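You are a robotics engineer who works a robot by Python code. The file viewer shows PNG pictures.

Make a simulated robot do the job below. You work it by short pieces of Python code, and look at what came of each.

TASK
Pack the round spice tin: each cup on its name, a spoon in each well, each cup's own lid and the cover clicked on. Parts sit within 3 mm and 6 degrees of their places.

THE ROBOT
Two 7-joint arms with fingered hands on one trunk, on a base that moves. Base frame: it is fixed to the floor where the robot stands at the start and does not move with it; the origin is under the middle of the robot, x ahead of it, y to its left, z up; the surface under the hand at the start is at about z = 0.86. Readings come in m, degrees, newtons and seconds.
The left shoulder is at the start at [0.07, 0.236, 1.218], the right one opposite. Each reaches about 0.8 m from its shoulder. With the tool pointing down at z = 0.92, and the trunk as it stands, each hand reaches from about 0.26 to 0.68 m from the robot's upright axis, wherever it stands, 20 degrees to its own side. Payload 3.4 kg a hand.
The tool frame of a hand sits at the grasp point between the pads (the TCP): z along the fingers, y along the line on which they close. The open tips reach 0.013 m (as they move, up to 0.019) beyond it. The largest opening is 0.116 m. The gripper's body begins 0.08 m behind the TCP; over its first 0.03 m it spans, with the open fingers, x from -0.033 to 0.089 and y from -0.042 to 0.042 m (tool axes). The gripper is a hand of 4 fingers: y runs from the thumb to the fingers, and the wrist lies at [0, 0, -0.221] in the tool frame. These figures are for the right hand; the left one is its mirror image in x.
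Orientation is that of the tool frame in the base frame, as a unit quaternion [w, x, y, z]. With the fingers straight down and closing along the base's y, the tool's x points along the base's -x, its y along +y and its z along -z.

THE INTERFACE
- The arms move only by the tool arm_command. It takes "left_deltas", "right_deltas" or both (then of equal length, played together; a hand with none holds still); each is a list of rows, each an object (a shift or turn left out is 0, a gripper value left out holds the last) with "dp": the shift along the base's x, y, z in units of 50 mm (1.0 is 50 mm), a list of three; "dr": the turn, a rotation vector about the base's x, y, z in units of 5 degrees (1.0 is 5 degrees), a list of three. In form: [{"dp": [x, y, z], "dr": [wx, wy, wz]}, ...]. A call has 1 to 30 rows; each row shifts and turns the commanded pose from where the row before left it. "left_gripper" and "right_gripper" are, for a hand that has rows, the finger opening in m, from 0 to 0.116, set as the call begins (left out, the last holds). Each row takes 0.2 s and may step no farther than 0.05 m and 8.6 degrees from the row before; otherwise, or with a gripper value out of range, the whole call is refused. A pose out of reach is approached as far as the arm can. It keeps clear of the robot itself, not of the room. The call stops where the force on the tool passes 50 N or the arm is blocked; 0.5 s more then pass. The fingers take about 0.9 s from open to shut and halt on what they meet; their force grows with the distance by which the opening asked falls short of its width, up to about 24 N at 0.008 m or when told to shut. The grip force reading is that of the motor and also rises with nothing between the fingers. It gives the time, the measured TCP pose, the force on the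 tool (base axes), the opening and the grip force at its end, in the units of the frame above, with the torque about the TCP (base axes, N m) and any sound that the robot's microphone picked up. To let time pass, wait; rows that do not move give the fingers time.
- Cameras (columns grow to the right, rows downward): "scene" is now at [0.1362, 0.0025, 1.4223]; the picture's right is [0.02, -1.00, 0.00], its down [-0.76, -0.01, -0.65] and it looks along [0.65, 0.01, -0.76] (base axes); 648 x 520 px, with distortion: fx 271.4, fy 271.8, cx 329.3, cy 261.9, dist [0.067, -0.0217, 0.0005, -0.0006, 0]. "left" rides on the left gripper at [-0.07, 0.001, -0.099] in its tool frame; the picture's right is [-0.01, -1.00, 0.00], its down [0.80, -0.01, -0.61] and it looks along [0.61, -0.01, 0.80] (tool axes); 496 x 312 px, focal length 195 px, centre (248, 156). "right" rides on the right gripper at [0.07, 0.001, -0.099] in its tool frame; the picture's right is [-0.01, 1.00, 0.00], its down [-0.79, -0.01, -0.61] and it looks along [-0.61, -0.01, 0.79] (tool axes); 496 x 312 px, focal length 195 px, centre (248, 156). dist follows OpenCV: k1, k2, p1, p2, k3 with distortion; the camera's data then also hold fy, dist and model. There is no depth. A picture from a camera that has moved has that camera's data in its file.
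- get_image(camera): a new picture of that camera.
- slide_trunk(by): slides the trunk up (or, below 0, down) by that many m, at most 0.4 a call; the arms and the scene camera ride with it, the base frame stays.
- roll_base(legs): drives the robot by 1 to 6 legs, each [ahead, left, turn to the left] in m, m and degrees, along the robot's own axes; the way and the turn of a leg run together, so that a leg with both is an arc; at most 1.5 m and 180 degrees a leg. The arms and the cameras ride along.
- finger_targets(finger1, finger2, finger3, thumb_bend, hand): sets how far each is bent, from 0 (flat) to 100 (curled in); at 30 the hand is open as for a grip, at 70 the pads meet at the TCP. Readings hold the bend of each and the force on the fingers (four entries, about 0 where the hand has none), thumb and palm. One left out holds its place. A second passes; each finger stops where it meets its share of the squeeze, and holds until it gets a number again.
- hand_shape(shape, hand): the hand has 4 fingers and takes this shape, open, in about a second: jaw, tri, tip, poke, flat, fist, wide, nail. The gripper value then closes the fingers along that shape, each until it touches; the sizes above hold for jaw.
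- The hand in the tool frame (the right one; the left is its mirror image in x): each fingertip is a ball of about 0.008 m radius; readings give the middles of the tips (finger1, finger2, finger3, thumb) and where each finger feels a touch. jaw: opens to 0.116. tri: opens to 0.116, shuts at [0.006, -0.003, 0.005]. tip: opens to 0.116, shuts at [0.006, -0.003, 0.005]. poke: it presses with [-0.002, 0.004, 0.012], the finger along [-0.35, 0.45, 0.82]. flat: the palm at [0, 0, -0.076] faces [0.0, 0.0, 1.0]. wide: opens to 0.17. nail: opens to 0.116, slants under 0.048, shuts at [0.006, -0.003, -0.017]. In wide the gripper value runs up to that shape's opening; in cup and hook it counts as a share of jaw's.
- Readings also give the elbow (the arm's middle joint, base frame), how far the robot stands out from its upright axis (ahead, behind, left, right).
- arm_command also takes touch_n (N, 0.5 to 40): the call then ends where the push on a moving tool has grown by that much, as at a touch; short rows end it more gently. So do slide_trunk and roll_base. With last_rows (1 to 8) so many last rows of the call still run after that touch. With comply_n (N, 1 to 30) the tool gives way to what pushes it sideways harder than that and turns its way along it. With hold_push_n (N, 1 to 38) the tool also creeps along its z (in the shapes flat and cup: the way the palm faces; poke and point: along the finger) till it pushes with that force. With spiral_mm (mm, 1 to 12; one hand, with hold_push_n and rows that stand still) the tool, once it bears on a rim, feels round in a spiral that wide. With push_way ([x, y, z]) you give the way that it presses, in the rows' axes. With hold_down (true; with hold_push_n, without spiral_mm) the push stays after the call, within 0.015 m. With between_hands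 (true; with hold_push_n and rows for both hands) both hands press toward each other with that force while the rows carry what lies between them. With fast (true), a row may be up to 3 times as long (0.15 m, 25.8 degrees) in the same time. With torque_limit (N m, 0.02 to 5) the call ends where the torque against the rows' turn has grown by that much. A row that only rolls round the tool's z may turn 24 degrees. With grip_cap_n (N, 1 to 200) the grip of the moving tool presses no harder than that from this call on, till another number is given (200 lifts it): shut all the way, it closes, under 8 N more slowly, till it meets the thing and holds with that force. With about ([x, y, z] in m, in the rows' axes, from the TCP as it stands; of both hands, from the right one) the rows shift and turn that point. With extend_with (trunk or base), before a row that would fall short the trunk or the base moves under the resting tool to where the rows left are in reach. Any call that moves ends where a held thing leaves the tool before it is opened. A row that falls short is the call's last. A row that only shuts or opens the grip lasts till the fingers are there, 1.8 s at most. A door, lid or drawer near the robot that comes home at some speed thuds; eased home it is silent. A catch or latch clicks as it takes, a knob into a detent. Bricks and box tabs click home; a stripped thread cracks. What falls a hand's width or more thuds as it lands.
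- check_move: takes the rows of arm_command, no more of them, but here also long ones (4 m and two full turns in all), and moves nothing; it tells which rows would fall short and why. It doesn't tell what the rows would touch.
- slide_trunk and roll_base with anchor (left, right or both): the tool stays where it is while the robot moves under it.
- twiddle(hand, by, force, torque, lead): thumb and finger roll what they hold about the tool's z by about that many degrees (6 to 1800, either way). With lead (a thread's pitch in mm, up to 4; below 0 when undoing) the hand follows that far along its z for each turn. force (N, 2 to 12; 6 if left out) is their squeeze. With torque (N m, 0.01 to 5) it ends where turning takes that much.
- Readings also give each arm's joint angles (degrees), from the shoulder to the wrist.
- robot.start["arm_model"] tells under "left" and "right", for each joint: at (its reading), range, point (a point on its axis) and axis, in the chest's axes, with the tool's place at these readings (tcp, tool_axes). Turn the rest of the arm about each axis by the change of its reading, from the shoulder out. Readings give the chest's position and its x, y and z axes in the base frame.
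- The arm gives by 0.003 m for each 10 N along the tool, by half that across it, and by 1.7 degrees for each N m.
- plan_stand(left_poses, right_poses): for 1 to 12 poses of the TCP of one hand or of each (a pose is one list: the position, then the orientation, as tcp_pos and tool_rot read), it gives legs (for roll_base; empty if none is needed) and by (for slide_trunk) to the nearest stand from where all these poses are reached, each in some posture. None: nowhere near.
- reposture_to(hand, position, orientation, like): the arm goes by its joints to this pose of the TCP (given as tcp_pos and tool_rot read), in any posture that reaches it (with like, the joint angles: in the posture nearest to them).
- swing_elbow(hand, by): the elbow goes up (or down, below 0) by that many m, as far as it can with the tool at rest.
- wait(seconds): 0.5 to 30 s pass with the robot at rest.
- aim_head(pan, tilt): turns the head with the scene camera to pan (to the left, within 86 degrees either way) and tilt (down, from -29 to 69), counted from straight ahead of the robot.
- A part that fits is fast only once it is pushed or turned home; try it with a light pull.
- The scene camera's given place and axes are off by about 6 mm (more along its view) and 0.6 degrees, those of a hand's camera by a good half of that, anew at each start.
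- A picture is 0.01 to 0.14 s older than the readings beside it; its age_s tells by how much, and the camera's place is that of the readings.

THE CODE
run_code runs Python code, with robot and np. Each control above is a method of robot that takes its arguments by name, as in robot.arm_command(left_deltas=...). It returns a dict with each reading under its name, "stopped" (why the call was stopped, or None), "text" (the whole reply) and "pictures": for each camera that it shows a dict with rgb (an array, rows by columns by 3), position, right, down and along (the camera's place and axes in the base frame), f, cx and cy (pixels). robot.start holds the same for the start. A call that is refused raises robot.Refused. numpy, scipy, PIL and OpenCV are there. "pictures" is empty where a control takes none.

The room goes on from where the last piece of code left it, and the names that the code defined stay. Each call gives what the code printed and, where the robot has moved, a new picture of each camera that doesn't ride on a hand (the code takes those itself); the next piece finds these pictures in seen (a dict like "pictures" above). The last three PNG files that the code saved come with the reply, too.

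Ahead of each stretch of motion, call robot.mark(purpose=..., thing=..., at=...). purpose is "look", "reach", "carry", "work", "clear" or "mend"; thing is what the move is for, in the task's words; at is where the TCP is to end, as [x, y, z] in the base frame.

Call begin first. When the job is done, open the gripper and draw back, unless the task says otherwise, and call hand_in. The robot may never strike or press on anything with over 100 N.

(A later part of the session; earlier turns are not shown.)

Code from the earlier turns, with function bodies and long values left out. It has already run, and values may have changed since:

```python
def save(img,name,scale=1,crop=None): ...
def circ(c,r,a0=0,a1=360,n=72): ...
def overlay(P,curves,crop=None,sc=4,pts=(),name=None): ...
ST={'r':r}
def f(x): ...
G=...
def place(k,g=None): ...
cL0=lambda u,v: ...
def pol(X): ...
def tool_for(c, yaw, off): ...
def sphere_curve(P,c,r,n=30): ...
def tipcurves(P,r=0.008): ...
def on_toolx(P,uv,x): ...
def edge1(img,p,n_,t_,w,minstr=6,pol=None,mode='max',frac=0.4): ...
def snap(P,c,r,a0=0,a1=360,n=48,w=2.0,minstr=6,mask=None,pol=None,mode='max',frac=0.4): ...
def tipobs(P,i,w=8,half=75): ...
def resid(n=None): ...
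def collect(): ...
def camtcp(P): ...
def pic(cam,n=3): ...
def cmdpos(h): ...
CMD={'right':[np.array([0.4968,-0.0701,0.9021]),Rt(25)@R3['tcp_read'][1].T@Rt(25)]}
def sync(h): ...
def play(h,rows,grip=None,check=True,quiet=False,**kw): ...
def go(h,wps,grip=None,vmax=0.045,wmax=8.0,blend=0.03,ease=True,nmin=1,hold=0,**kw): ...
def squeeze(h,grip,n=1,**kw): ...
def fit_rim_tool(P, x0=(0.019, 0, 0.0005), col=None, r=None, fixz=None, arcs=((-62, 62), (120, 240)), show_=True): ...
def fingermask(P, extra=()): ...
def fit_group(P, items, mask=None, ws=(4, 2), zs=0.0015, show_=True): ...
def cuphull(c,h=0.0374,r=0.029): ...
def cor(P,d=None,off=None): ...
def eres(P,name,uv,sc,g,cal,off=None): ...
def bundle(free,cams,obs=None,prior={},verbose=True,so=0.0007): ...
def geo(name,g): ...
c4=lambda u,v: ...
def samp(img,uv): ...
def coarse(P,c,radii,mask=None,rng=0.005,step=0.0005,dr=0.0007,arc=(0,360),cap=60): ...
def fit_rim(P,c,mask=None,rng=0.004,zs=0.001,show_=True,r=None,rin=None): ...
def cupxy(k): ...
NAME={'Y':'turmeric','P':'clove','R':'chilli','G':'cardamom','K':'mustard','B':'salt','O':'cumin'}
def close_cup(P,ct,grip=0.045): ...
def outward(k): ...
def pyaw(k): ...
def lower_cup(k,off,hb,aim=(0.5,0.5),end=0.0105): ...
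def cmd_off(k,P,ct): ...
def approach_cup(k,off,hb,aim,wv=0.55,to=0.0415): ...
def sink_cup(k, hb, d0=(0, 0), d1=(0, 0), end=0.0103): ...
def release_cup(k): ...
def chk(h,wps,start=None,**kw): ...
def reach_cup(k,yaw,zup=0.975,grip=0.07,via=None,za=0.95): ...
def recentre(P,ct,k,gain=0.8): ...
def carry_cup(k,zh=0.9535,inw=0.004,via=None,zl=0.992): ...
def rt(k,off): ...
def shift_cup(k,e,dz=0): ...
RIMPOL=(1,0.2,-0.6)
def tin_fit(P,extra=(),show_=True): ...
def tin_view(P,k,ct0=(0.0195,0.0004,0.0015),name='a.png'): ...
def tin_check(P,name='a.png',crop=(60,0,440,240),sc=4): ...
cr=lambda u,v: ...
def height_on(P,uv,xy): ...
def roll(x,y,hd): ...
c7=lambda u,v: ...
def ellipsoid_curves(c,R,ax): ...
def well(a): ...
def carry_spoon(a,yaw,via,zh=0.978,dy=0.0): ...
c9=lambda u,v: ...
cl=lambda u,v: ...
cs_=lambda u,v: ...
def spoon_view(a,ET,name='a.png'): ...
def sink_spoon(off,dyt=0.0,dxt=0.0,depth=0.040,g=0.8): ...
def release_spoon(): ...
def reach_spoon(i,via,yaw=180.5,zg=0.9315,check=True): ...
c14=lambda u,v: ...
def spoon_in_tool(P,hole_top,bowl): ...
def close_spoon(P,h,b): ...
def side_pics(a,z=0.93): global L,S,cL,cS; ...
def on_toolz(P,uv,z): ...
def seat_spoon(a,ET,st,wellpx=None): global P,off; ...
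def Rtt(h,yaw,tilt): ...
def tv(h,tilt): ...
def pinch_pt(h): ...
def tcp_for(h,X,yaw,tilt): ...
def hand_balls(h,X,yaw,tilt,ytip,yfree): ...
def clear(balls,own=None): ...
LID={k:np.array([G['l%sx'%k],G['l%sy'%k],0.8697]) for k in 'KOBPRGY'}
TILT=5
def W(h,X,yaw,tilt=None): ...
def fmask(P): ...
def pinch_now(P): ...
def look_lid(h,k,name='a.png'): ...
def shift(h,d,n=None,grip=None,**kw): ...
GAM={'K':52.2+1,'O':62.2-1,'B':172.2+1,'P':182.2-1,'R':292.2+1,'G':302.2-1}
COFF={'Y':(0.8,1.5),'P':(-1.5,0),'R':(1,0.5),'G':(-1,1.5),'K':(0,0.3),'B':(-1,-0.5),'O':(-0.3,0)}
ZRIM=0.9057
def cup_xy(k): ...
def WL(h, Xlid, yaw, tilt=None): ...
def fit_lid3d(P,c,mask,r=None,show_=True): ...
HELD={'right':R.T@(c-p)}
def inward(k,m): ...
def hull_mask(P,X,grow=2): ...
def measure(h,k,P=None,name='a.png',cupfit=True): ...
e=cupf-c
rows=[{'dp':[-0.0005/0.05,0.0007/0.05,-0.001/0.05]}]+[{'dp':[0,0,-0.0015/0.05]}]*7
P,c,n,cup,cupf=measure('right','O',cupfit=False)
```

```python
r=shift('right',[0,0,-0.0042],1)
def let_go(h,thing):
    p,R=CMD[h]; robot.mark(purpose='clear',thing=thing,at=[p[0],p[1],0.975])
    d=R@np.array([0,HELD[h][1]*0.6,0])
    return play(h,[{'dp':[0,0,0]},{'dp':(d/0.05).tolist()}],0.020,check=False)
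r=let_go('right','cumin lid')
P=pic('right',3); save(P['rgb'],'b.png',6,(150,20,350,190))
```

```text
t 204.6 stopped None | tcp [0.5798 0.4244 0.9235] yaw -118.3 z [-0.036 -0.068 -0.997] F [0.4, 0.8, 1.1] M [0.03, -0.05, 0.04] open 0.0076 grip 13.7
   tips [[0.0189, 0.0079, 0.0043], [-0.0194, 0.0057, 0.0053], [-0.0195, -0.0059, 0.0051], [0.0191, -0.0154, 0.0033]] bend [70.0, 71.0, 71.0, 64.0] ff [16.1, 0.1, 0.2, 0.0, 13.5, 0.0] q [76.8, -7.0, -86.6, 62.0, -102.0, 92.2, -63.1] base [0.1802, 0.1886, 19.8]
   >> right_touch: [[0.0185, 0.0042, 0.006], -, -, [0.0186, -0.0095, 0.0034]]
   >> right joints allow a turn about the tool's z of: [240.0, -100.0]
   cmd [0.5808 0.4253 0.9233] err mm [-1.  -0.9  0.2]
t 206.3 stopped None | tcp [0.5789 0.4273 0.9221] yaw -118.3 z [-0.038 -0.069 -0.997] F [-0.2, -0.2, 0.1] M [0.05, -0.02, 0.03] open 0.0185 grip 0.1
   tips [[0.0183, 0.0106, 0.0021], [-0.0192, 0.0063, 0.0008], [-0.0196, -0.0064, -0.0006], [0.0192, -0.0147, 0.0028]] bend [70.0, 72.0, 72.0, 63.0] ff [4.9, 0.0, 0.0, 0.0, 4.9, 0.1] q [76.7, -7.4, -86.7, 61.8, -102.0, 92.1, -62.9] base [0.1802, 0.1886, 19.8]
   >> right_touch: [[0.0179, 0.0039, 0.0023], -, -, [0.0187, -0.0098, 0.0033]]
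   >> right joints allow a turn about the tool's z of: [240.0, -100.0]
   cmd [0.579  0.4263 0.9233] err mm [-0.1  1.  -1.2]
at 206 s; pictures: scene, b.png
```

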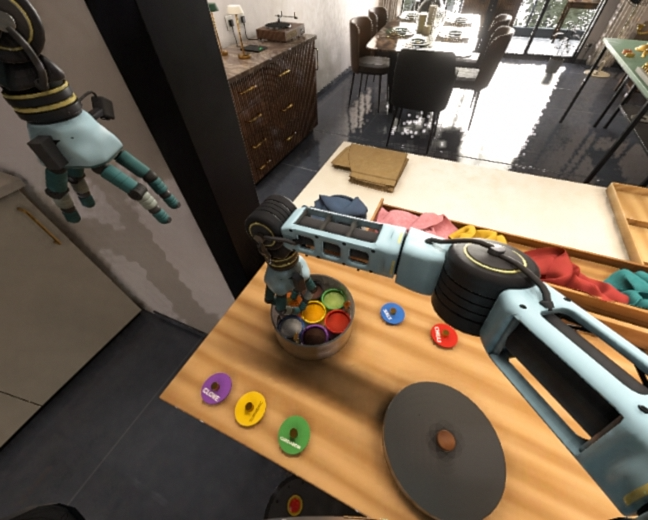

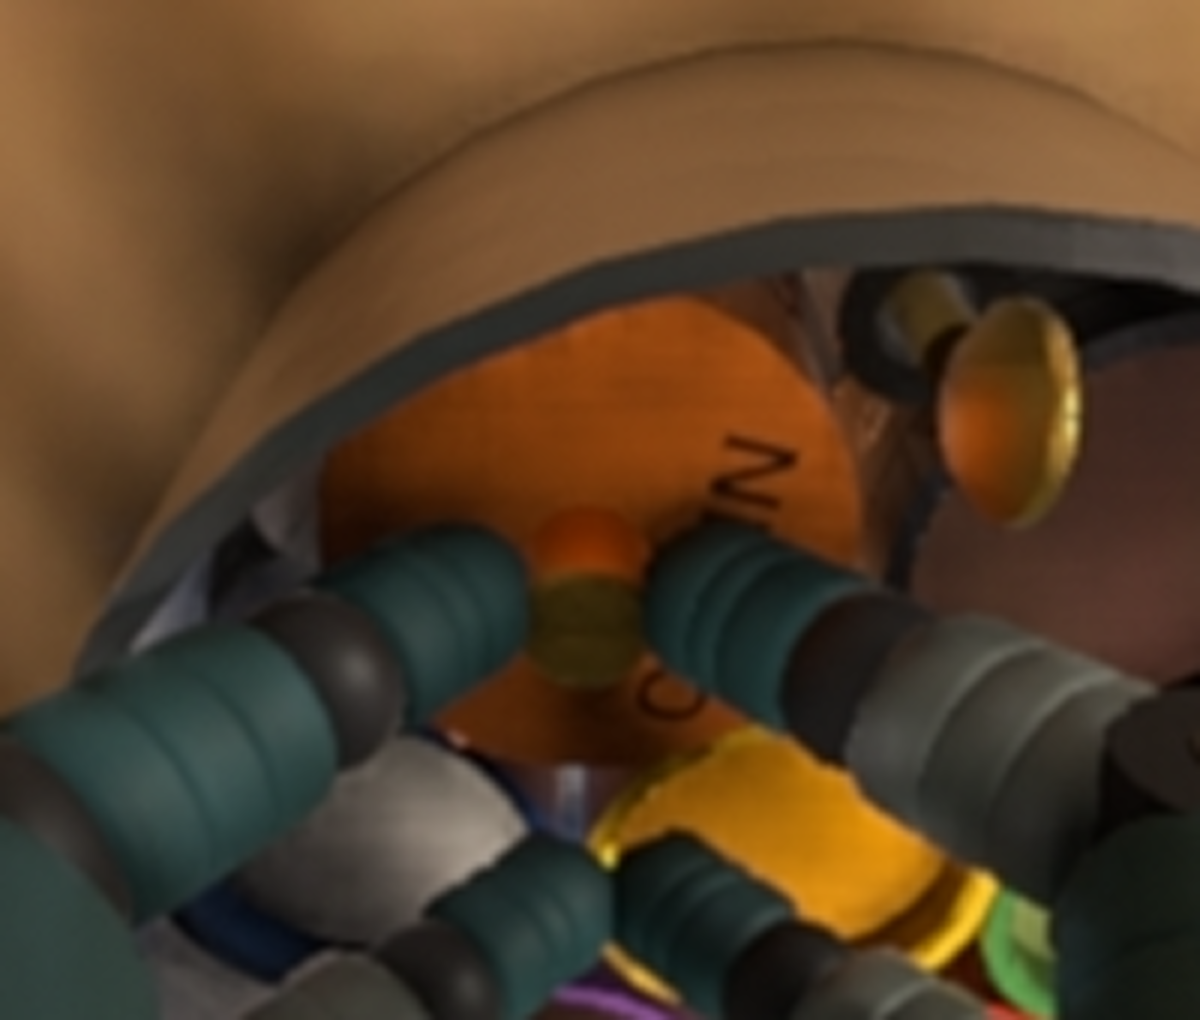

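```python
r=squeeze('right',0.025,1)
P=pic('right',3); save(P['rgb'],'b.png',6,(150,20,350,190))
```

```text
t 207.3 stopped None | tcp [0.5799 0.4261 0.9251] yaw -118.3 z [-0.036 -0.068 -0.997] F [1.8, -0.4, 4.6] M [0.06, -0.05, -0.02] open 0.0253 grip 0.0
   tips [[0.0192, 0.0224, 0.0046], [-0.0197, 0.0198, 0.0052], [-0.0189, -0.0199, 0.0057], [0.0192, -0.022, 0.0051]] bend [60.0, 61.0, 61.0, 61.0] ff [2.0, 0.1, 0.0, 0.0, 1.4, 0.0] q [76.9, -7.3, -86.6, 61.9, -102.0, 92.2, -62.8] base [0.1802, 0.1886, 19.8]
   >> left_mean force: [0.07, 0.12, -0.17]
   >> right_mean force: [0.97, -0.33, 3.02]
   >> right_touch: [[0.0227, 0.0252, 0.0143], -, -, [0.0245, -0.024, 0.0136]]
   >> right joints allow a turn about the tool's z of: [240.0, -100.0]
   cmd [0.579  0.4263 0.9233] err mm [ 0.9 -0.2  1.8]
at 207 s; pictures: scene, b.png
```

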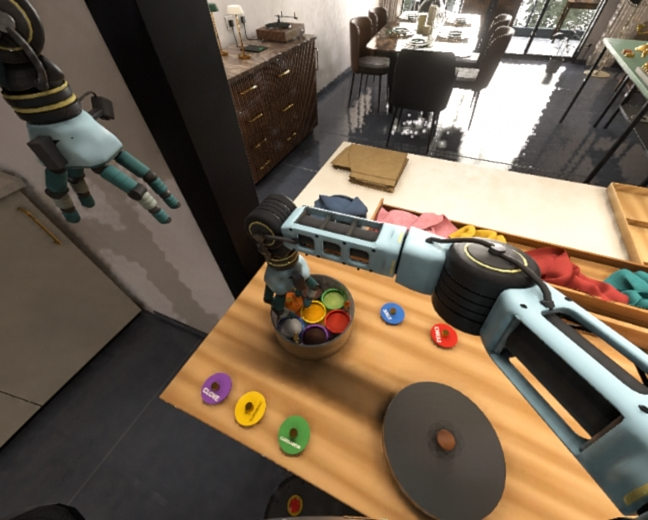

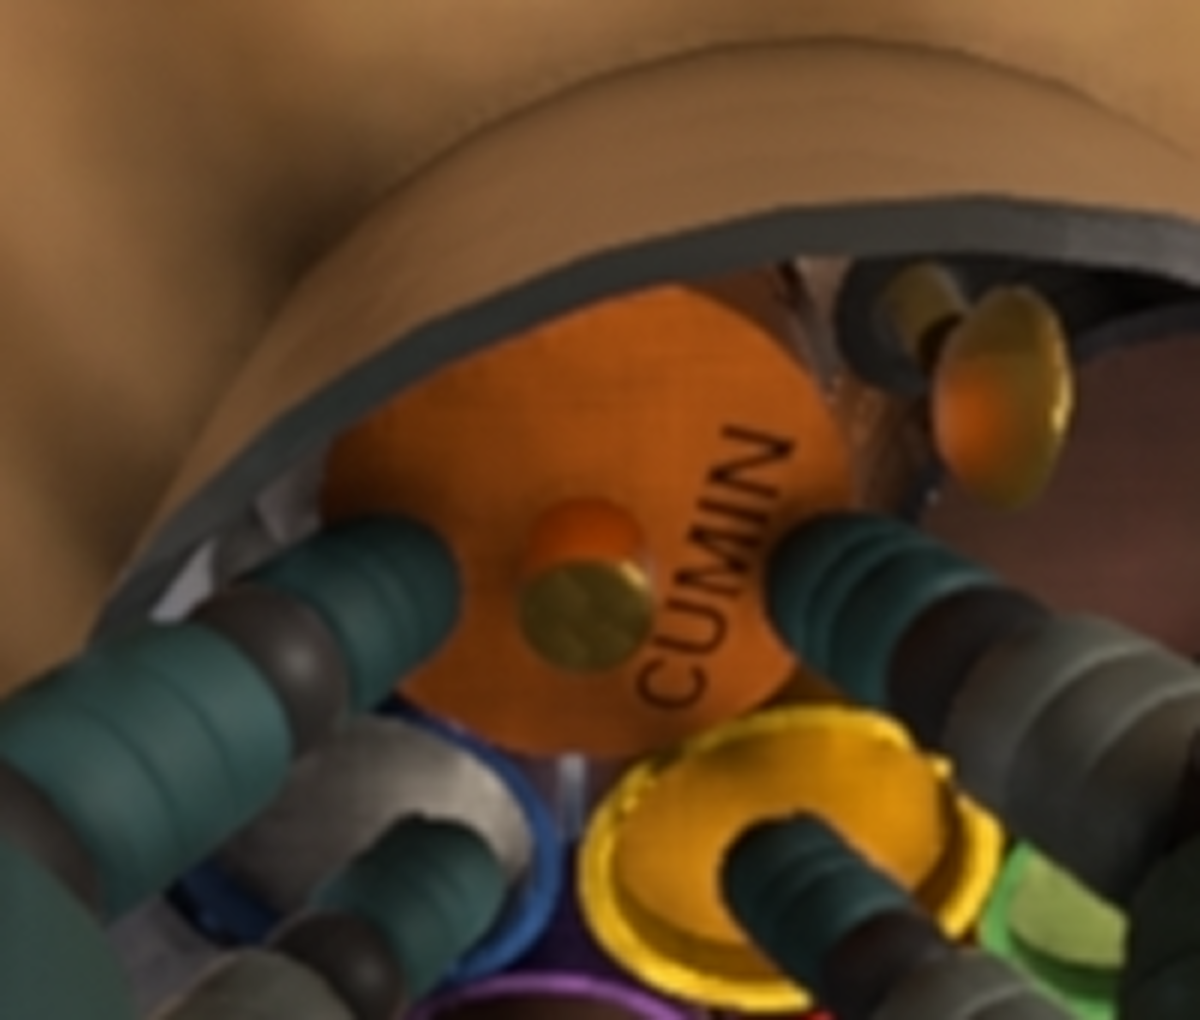

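```python
def to_lid(h,k,yaw,via=(),zt=0.975,**kw):
    p,R=CMD[h]; X=LID[k]; y0=ST['yaw'+h]; here=p+R@pinch_pt(h)
    wps=[W(h,np.r_[here[:2],zt],y0)]+list(via)+[W(h,np.r_[X[:2],0.945],yaw),W(h,np.r_[X[:2],0.899],yaw)]
    return wps
k='K'; yaw=170
wps=to_lid('right',k,yaw,via=[W('right',[0.62,0.25,0.975],225)]); print(chk('right',wps))
p=CMD['right'][0]
r=go('right',[([p[0],p[1],0.965],ST['yawright'],tv('right',TILT))],vmax=0.025,ease=False)
P=pic('right',3); save(P['rgb'],'b.png',6,(150,20,350,190))
```

```text
(20, 'every row is in reach')
t 208.3 stopped None | tcp [0.5762 0.4255 0.963 ] yaw -118.4 z [-0.037 -0.071 -0.997] F [-0.6, 0.4, 0.4] M [-0.02, -0.02, 0.0] open 0.0239 grip 0.1
   tips [[0.019, 0.0211, 0.0044], [-0.0197, 0.0198, 0.0052], [-0.0189, -0.0199, 0.0057], [0.019, -0.0206, 0.0051]] bend [61.0, 61.0, 61.0, 62.0] ff [0.0, 0.0, 0.1, 0.0, 0.0, 0.1] q [80.5, -6.7, -84.0, 64.4, -99.5, 96.2, -61.4] base [0.1802, 0.1886, 19.8]
   >> right joints allow a turn about the tool's z of: [240.0, -110.0]
   cmd [0.579  0.4263 0.965 ] err mm [-2.8 -0.8 -2. ]
at 208 s; pictures: scene, b.png
```

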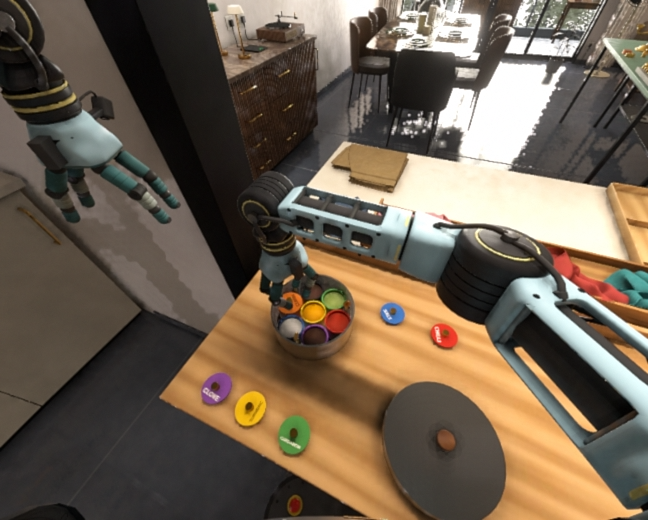

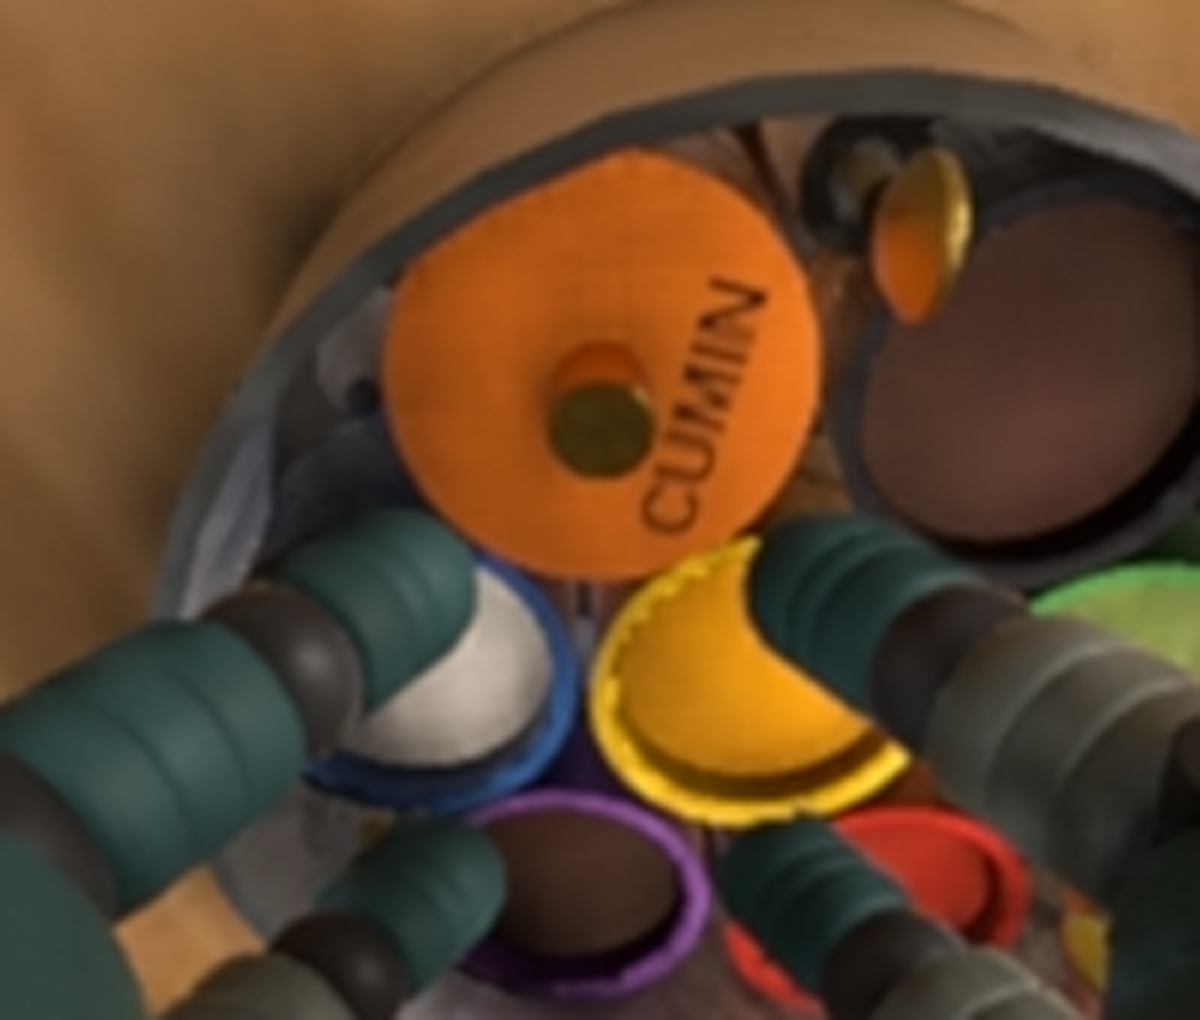

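```python
ZLID=ZRIM+0.003
def lid_check(P,ks,name='c.png'):
    m=fmask(P); d=fit_group(P,[(*geo('rim',G),{'n':240,'mask':m,'pol':RIMPOL})],ws=(7,3,1.5),show_=True)
    inside=hull_mask(P,circ(np.array([G['tx'],G['ty'],G['zr']])+d,0.0850,n=120),0); cur=[circ(geo('rim',G)[0]+d,G['rr'],n=200)]
    for j in ks:
        try:
            c=fit_rim(P,np.r_[place(j),ZLID]+d,m|(1-inside),rng=0.003,zs=0.001,r=G['rl'],rin=0,show_=False)
            print('  lid',j,'off its place mm',((c-d-np.r_[place(j),ZLID])*1000).round(1)); cur+=[circ(c,G['rl']),circ(c+[0,0,0.013],0.006,n=16)]
        except Exception as e: print(j,'no fit')
    if name: overlay(cor(P),cur,(130,20,370,220),5,name=name)
lid_check(P,'O',None)
X=LID[k]; robot.mark(purpose='reach',thing='mustard lid',at=list(W('right',X+[0,0,0.0105],yaw)[0]))
r=go('right',[W('right',[0.60,0.33,0.975],232),W('right',np.r_[X[:2],0.95],yaw),W('right',np.r_[X[:2],0.899],yaw)],grip=0.028,blend=0.04)
P,c,rel=look_lid('right',k)
```

```text
shift mm [0.77 1.84 0.53] [(136, 0.02, 0.2)]
  lid O off its place mm [-1.2  0.5  0.6]
t 213.6 stopped None | tcp [ 0.6664 -0.2918  0.9062] yaw 171.0 z [-0.083  0.015 -0.996] F [0.5, -0.5, 0.1] M [-0.02, 0.0, 0.01] open 0.0257 grip 0.1
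   tips [[0.0192, 0.0214, 0.0054], [-0.0188, 0.0223, 0.0045], [-0.0192, -0.0215, 0.0055], [0.019, -0.0225, 0.0044]] bend [61.0, 60.0, 60.0, 61.0] ff [0.1, 0.0, 0.0, 0.0, 0.0, 0.1] q [63.4, 101.4, -86.4, 84.9, -81.3, 72.7, -79.4] base [0.1802, 0.1886, 19.8]
   >> right joints allow a turn about the tool's z of: [250.0, -90.0]
   cmd [ 0.6641 -0.2934  0.9043] err mm [2.3 1.6 1.9]
rim world [ 0.684  -0.2959  0.8692] tool [0.0207 0.0022 0.0358] med|e| 0.22 92
lid top rel. pinch point mm [ -1.3  -2.  -32.1]
at 214 s; pictures: scene, a.png
```

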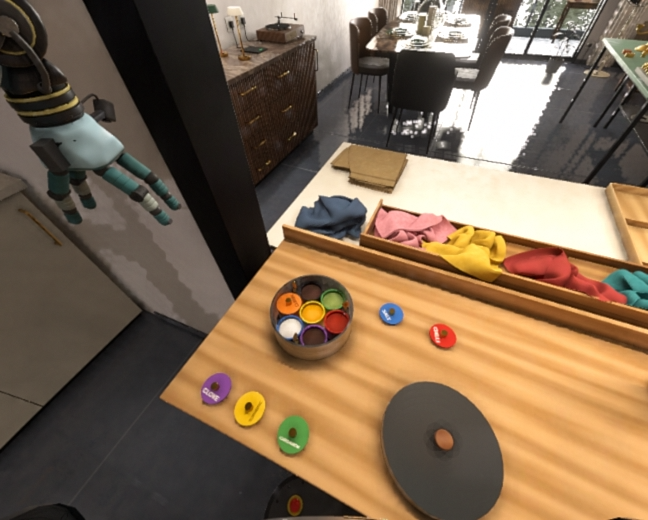

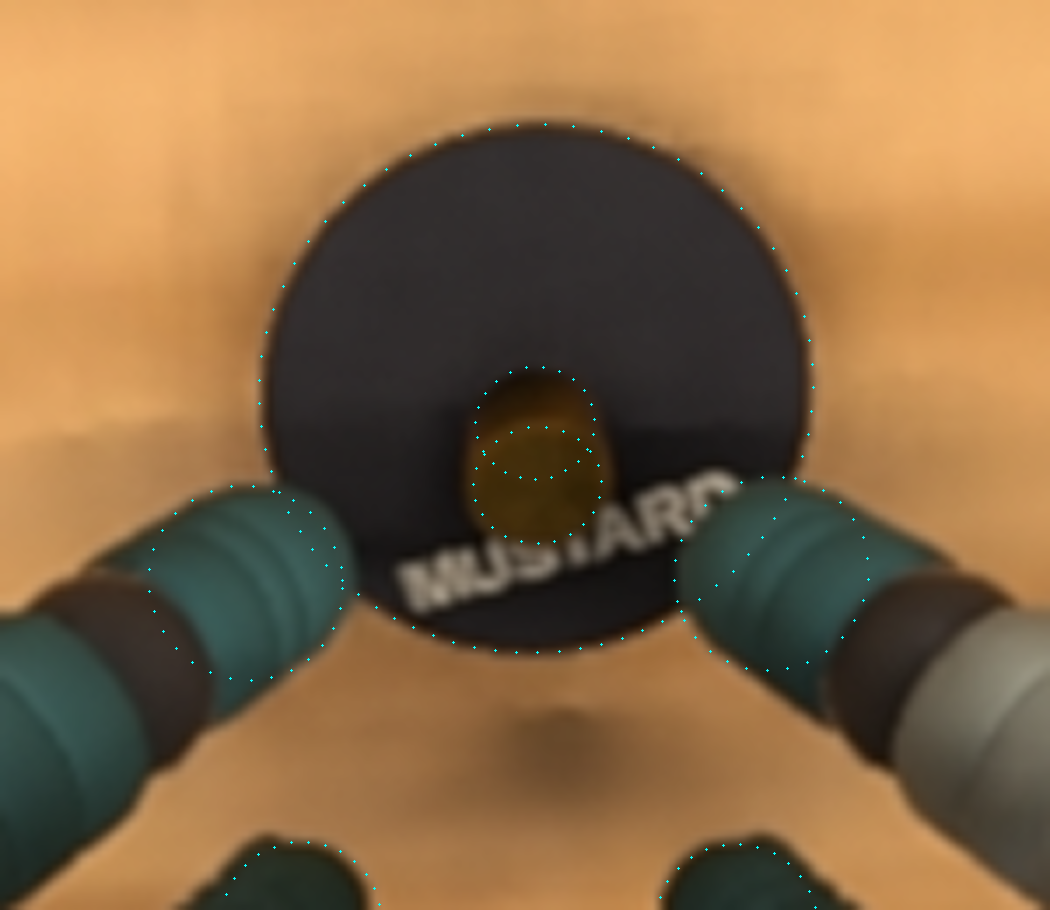

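```python
r=shift('right',[rel[0]*0.5,rel[1]*0.6,rel[2]+0.0118],2)
P,c,rel=look_lid('right',k)
```

```text
t 214.7 stopped None | tcp [ 0.6641 -0.2935  0.8857] yaw 171.0 z [-0.083  0.015 -0.996] F [-0.4, -0.2, 1.7] M [-0.02, -0.03, 0.0] open 0.0257 grip 0.0
   tips [[0.0192, 0.0214, 0.0054], [-0.0188, 0.0223, 0.0045], [-0.0192, -0.0215, 0.0055], [0.019, -0.0225, 0.0044]] bend [61.0, 60.0, 60.0, 61.0] ff [0.9, 0.0, 0.0, 0.0, 0.6, 0.1] q [61.7, 100.2, -88.6, 83.8, -80.5, 68.9, -79.9] base [0.1802, 0.1886, 19.8]
   >> right_touch: [[0.0236, 0.0227, 0.014], -, -, [0.0231, -0.0231, 0.0144]]
   >> right joints allow a turn about the tool's z of: [250.0, -90.0]
   cmd [ 0.6635 -0.2947  0.8841] err mm [0.6 1.2 1.6]
rim world [ 0.6833 -0.2971  0.87  ] tool [0.0219 0.0007 0.0147] med|e| 0.27 85
lid top rel. pinch point mm [  1.9  -1.  -11.2]
at 215 s; pictures: scene, a.png
```

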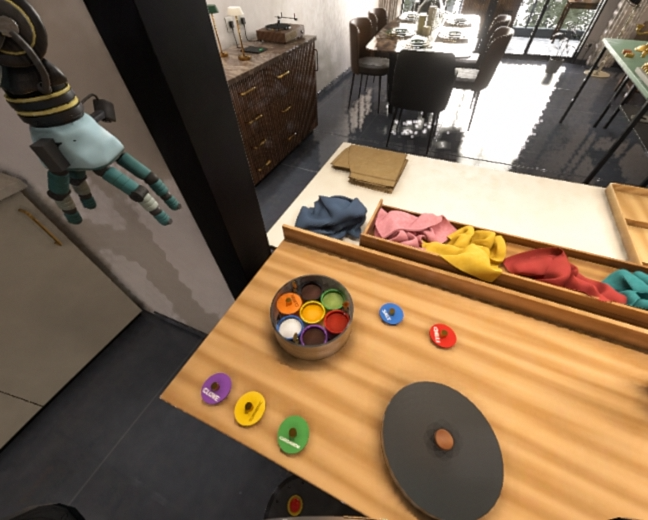

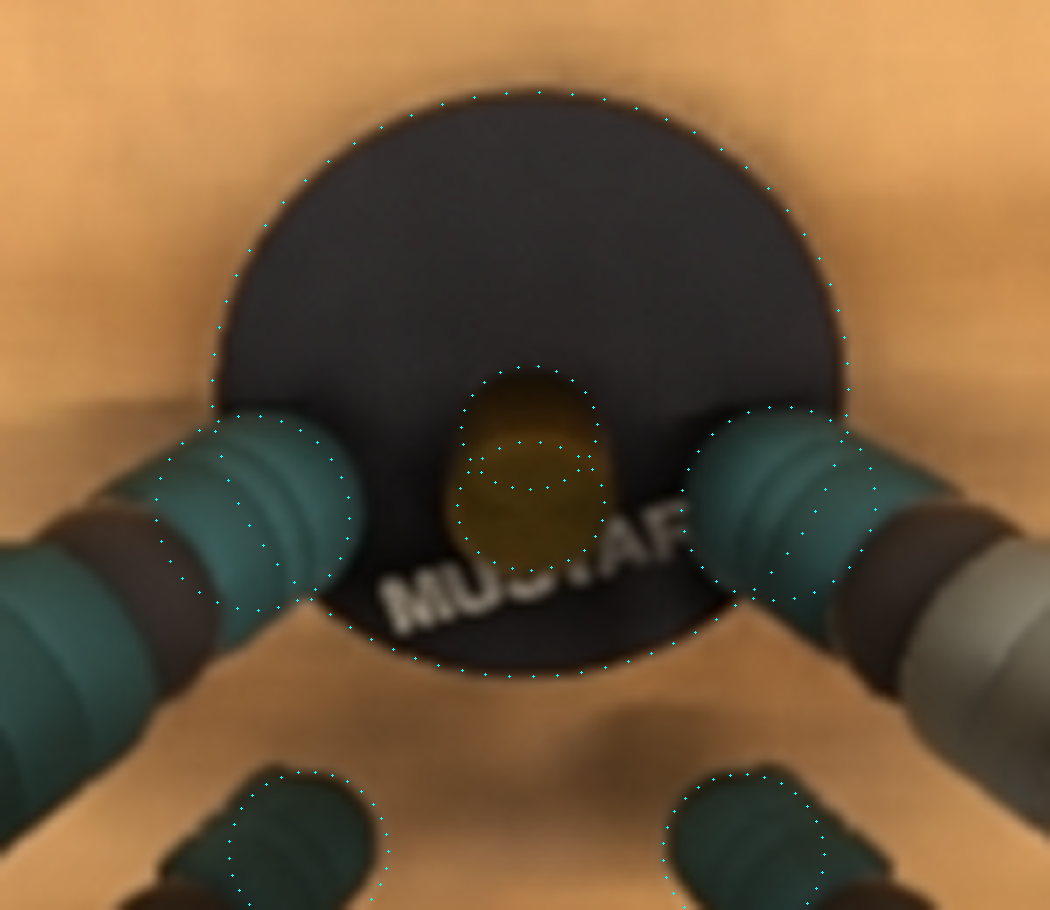

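```python
def pinch(h,k,rel,name='a.png'):
    d=np.array([rel[0]*0.9,rel[1]*0.8,rel[2]+0.0122])
    R=CMD[h][1]; ex=abs(rel[:2]@R[:2,0])
    if ex>0.0012 or d[2]>0.0004 or d[2]<-0.0012:
        shift(h,d,1,quiet=True)
    r=squeeze(h,0.0,1,grip_cap_n=14)
    if r[h+'_finger_force']<8: r=squeeze(h,0.0,2)
    P=pic(h,4); p,R=P['tcp']; m=fmask(P); c,n=fit_lid3d(P,LID[k],m); HELD[h]=R.T@(c-p)
    overlay(cor(P),[circ(c,G['rl']),circ(c+0.013*n,0.006,n=24)]+tipcurves(P),(173,40,323,170),7,name=name)
    return P,c,n
LID[k]=c.copy()
P,c,n=pinch('right',k,rel)
```

```text
t 217.0 stopped None | tcp [ 0.6646 -0.2953  0.8852] yaw 171.0 z [-0.083  0.015 -0.996] F [0.4, -0.8, 0.3] M [-0.01, 0.0, -0.02] open 0.0063 grip 13.6
   tips [[0.0194, 0.0116, 0.0051], [-0.0196, 0.0069, 0.0055], [-0.0193, -0.0047, 0.0047], [0.0191, -0.0127, 0.0041]] bend [67.0, 71.0, 71.0, 66.0] ff [4.9, 0.0, 0.1, 0.1, 4.8, 0.0] q [61.7, 99.9, -88.4, 83.1, -80.4, 69.1, -80.3] base [0.1802, 0.1886, 19.8]
   >> left_mean force: [-0.1, -0.24, -0.17]
   >> right_mean force: [-0.13, -0.24, 0.51]
   >> right_touch: [[0.0179, 0.0062, 0.0041], -, -, [0.0187, -0.0074, 0.0038]]
   >> right joints allow a turn about the tool's z of: [250.0, -90.0]
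   cmd [ 0.6651 -0.2954  0.8851] err mm [-0.5  0.1  0.1]
lid3d [ 0.6829 -0.2968  0.8691] tool [ 0.0199 -0.0005  0.0158] tilt deg (normal x,y) [ 2.4 -1.3] med|e| 0.09 109
at 217 s; pictures: scene, a.png
```

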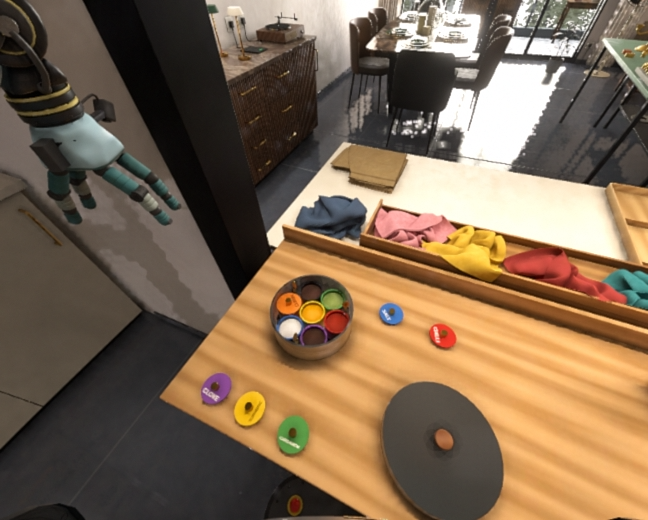

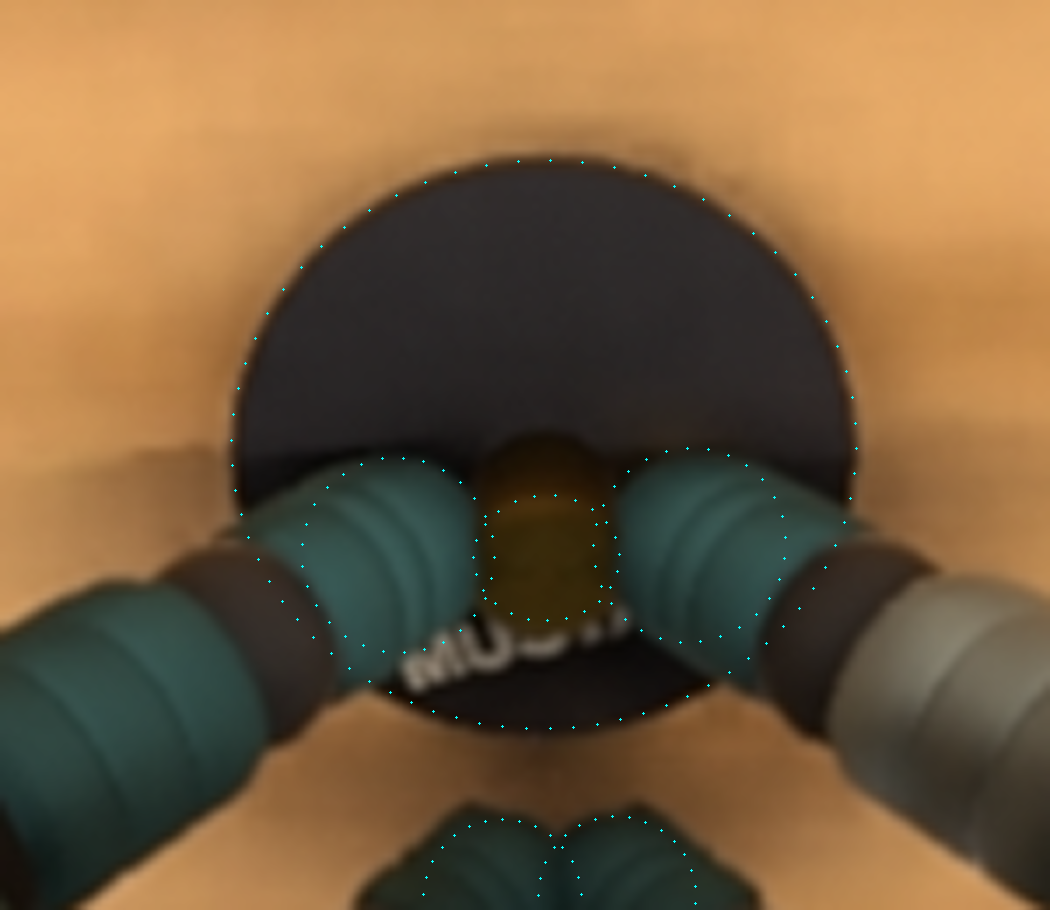

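```python
def carry_lid(h,k,yaw2,via=(),zt=0.965,**kw):
    xy=cup_xy(k)+inward(k,0.005); y0=ST['yaw'+h]; here=CMD[h][0]+CMD[h][1]@HELD[h]
    wps=[WL(h,np.r_[here[:2],0.935],y0)]+[WL(h,*v) for v in via]+[WL(h,np.r_[xy,zt],yaw2),WL(h,np.r_[xy,0.920],yaw2)]
    robot.mark(purpose='carry',thing=NAME[k]+' lid',at=list(WL(h,np.r_[cup_xy(k),ZLID],yaw2)[0]))
    return go(h,wps,blend=0.025,**kw)
print(NAME)
r=carry_lid('right',k,GAM[k]+180,via=[([0.64,0.25,0.965],222)],vmax=0.042)
P,c,n,cup,cupf=measure('right',k)
```

```text
{'Y': 'turmeric', 'P': 'clove', 'R': 'chilli', 'G': 'cardamom', 'K': 'mustard', 'B': 'salt', 'O': 'cumin'}
t 222.3 stopped None | tcp [0.6187 0.3938 0.9366] yaw -126.1 z [-0.05  -0.064 -0.997] F [0.1, 0.1, 0.9] M [-0.01, -0.01, -0.01] open 0.007 grip 13.9
   tips [[0.019, 0.0108, 0.0038], [-0.0189, 0.0059, 0.0037], [-0.0192, -0.004, 0.0041], [0.0189, -0.0121, 0.0043]] bend [68.0, 71.0, 72.0, 66.0] ff [12.8, 0.0, 0.0, 0.0, 12.7, 0.0] q [77.1, 0.2, -83.3, 65.3, -102.3, 94.3, -59.7] base [0.1802, 0.1886, 19.8]
   >> right_touch: [[0.0186, 0.0061, 0.0037], -, -, [0.0191, -0.0077, 0.0045]]
   >> right joints allow a turn about the tool's z of: [250.0, -110.0]
   cmd [0.62   0.3932 0.9374] err mm [-1.3  0.6 -0.8]
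shift mm [0.23 1.79 0.42] [(138, 0.04, 0.18)]
lid3d [0.6305 0.4096 0.9223] tool [ 0.0201 -0.0006  0.014 ] tilt deg (normal x,y) [ 1.3 -1.4] med|e| 0.13 98
cup fit vs prior mm [0.7 0.1] n 33 med|e| 0.37
cup prior - lid mm [  4.9   2.8 -16.2]  cup fit - lid mm [  5.6   2.9 -16.2]
at 222 s; pictures: scene, a.png
```

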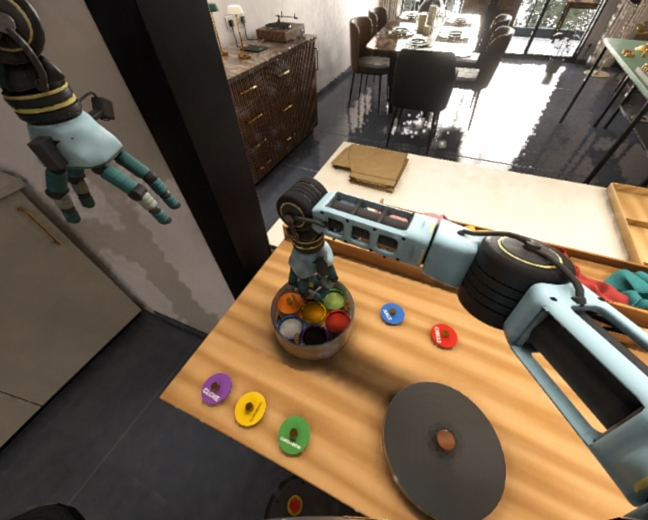

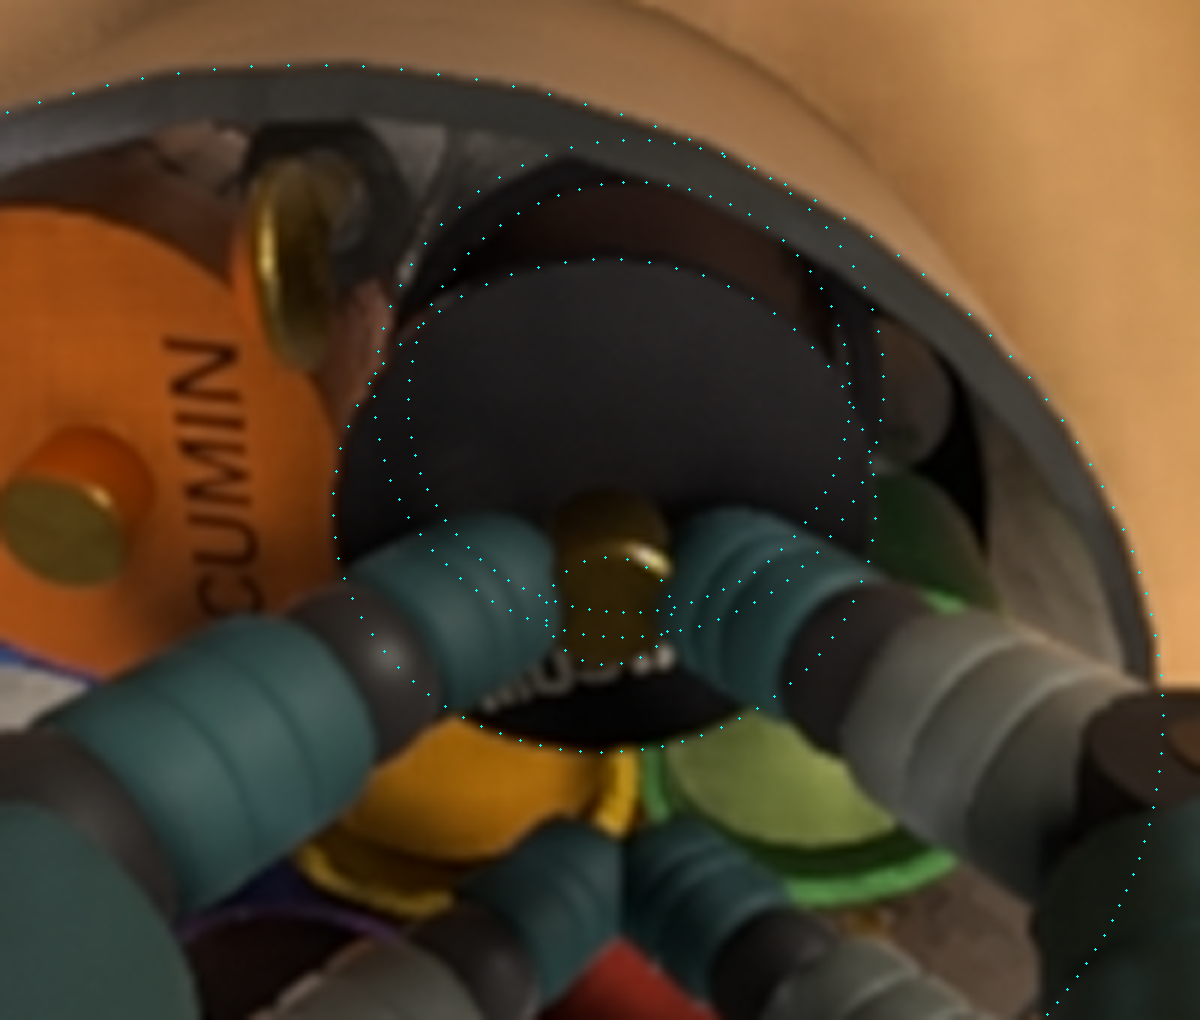

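```python
def centre_lid(h,k,c,cup,cupf,wfit=0.5):
    tgt=cup+(cupf-cup)*wfit; COFF[k]=tuple(np.array(COFF[k])+(tgt-cup)[:2]*1000); e=tgt-c
    r=shift(h,[e[0]*0.9,e[1]*0.9,e[2]+0.0088],2)
    return measure(h,k,cupfit=False)
def press_lid(h,k,c,cup):
    e=cup-c; assert np.linalg.norm(e[:2])<0.0025,e
    robot.mark(purpose='work',thing=NAME[k]+' lid',at=list(CMD[h][0]+[0,0,e[2]+0.003]))
    depth=-(e[2]+0.003)+0.0075-0.001; n=int(np.ceil(depth/0.002))
    rows=[{'dp':[e[0]*0.7/0.05,e[1]*0.7/0.05,-0.001/0.05]}]+[{'dp':[0,0,-depth/n/0.05]}]*n
    r=play(h,rows,check=False,touch_n=16)
    return ('snap' in r['text'],)+measure(h,k,cupfit=False,name='b.png')
P,c,n,cup,cupf=centre_lid('right',k,c,cup,cupf)
ok,P,c,n,cup,cupf=press_lid('right',k,c,cup); print(ok)
```

```text
t 223.3 stopped None | tcp [0.6254 0.3955 0.9303] yaw -126.1 z [-0.05  -0.064 -0.997] F [0.1, -0.1, -0.5] M [-0.01, 0.02, 0.02] open 0.007 grip 14.1
   tips [[0.019, 0.0108, 0.0038], [-0.0189, 0.0059, 0.0037], [-0.0192, -0.004, 0.0041], [0.0189, -0.0121, 0.0043]] bend [68.0, 71.0, 72.0, 66.0] ff [12.8, 0.0, 0.0, 0.0, 12.9, 0.1] q [76.7, -0.8, -83.7, 62.7, -102.6, 93.4, -61.2] base [0.1802, 0.1886, 19.8]
   >> right_touch: [[0.0193, 0.0059, 0.0038], -, -, [0.0193, -0.0071, 0.0041]]
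   >> right joints allow a turn about the tool's z of: [240.0, -110.0]
   cmd [0.6247 0.3958 0.9301] err mm [ 0.7 -0.3  0.2]
shift mm [ 0.79  1.61 -0.83] [(130, 0.02, 0.16)]
lid3d [0.636  0.4118 0.9134] tool [ 0.0204 -0.0005  0.015 ] tilt deg (normal x,y) [3.7 0.8] med|e| 0.16 69
cup prior - lid mm [ 0.2  0.5 -8.5]  cup fit - lid mm [ 0.2  0.5 -8.5]
resync [0.0002 0.0001 0.0002]
t 225.2 stopped None | tcp [0.6246 0.3966 0.9232] yaw -126.4 z [-0.039 -0.06  -0.997] F [0.3, -1.5, 12.3] M [0.14, -0.25, -0.03] open 0.007 grip 14.3
   tips [[0.019, 0.0108, 0.0038], [-0.0189, 0.0059, 0.0037], [-0.0192, -0.004, 0.0041], [0.0189, -0.0121, 0.0043]] bend [68.0, 71.0, 72.0, 66.0] ff [22.7, 0.0, 0.0, 0.0, 16.1, 0.1] q [76.1, -1.2, -84.4, 61.8, -103.3, 92.2, -61.3] base [0.1802, 0.1886, 19.8]
   >> right_touch: [[0.0213, 0.0083, 0.0075], -, -, [0.0191, -0.0077, 0.0058]]
   >> right joints allow a turn about the tool's z of: [240.0, -110.0]
   >> heard: snap
   cmd [0.6251 0.3963 0.9172] err mm [-0.5  0.3  6. ]
shift mm [0.49 1.46 0.76] [(137, 0.01, 0.15)]
lid3d [0.6359 0.412  0.9083] tool [ 0.0201 -0.0006  0.0144] tilt deg (normal x,y) [1.5 1.1] med|e| 0.17 62
cup prior - lid mm [ 0.1  0.1 -1.8]  cup fit - lid mm [ 0.1  0.1 -1.8]
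True
at 225 s; pictures: scene, a.png, b.png
```

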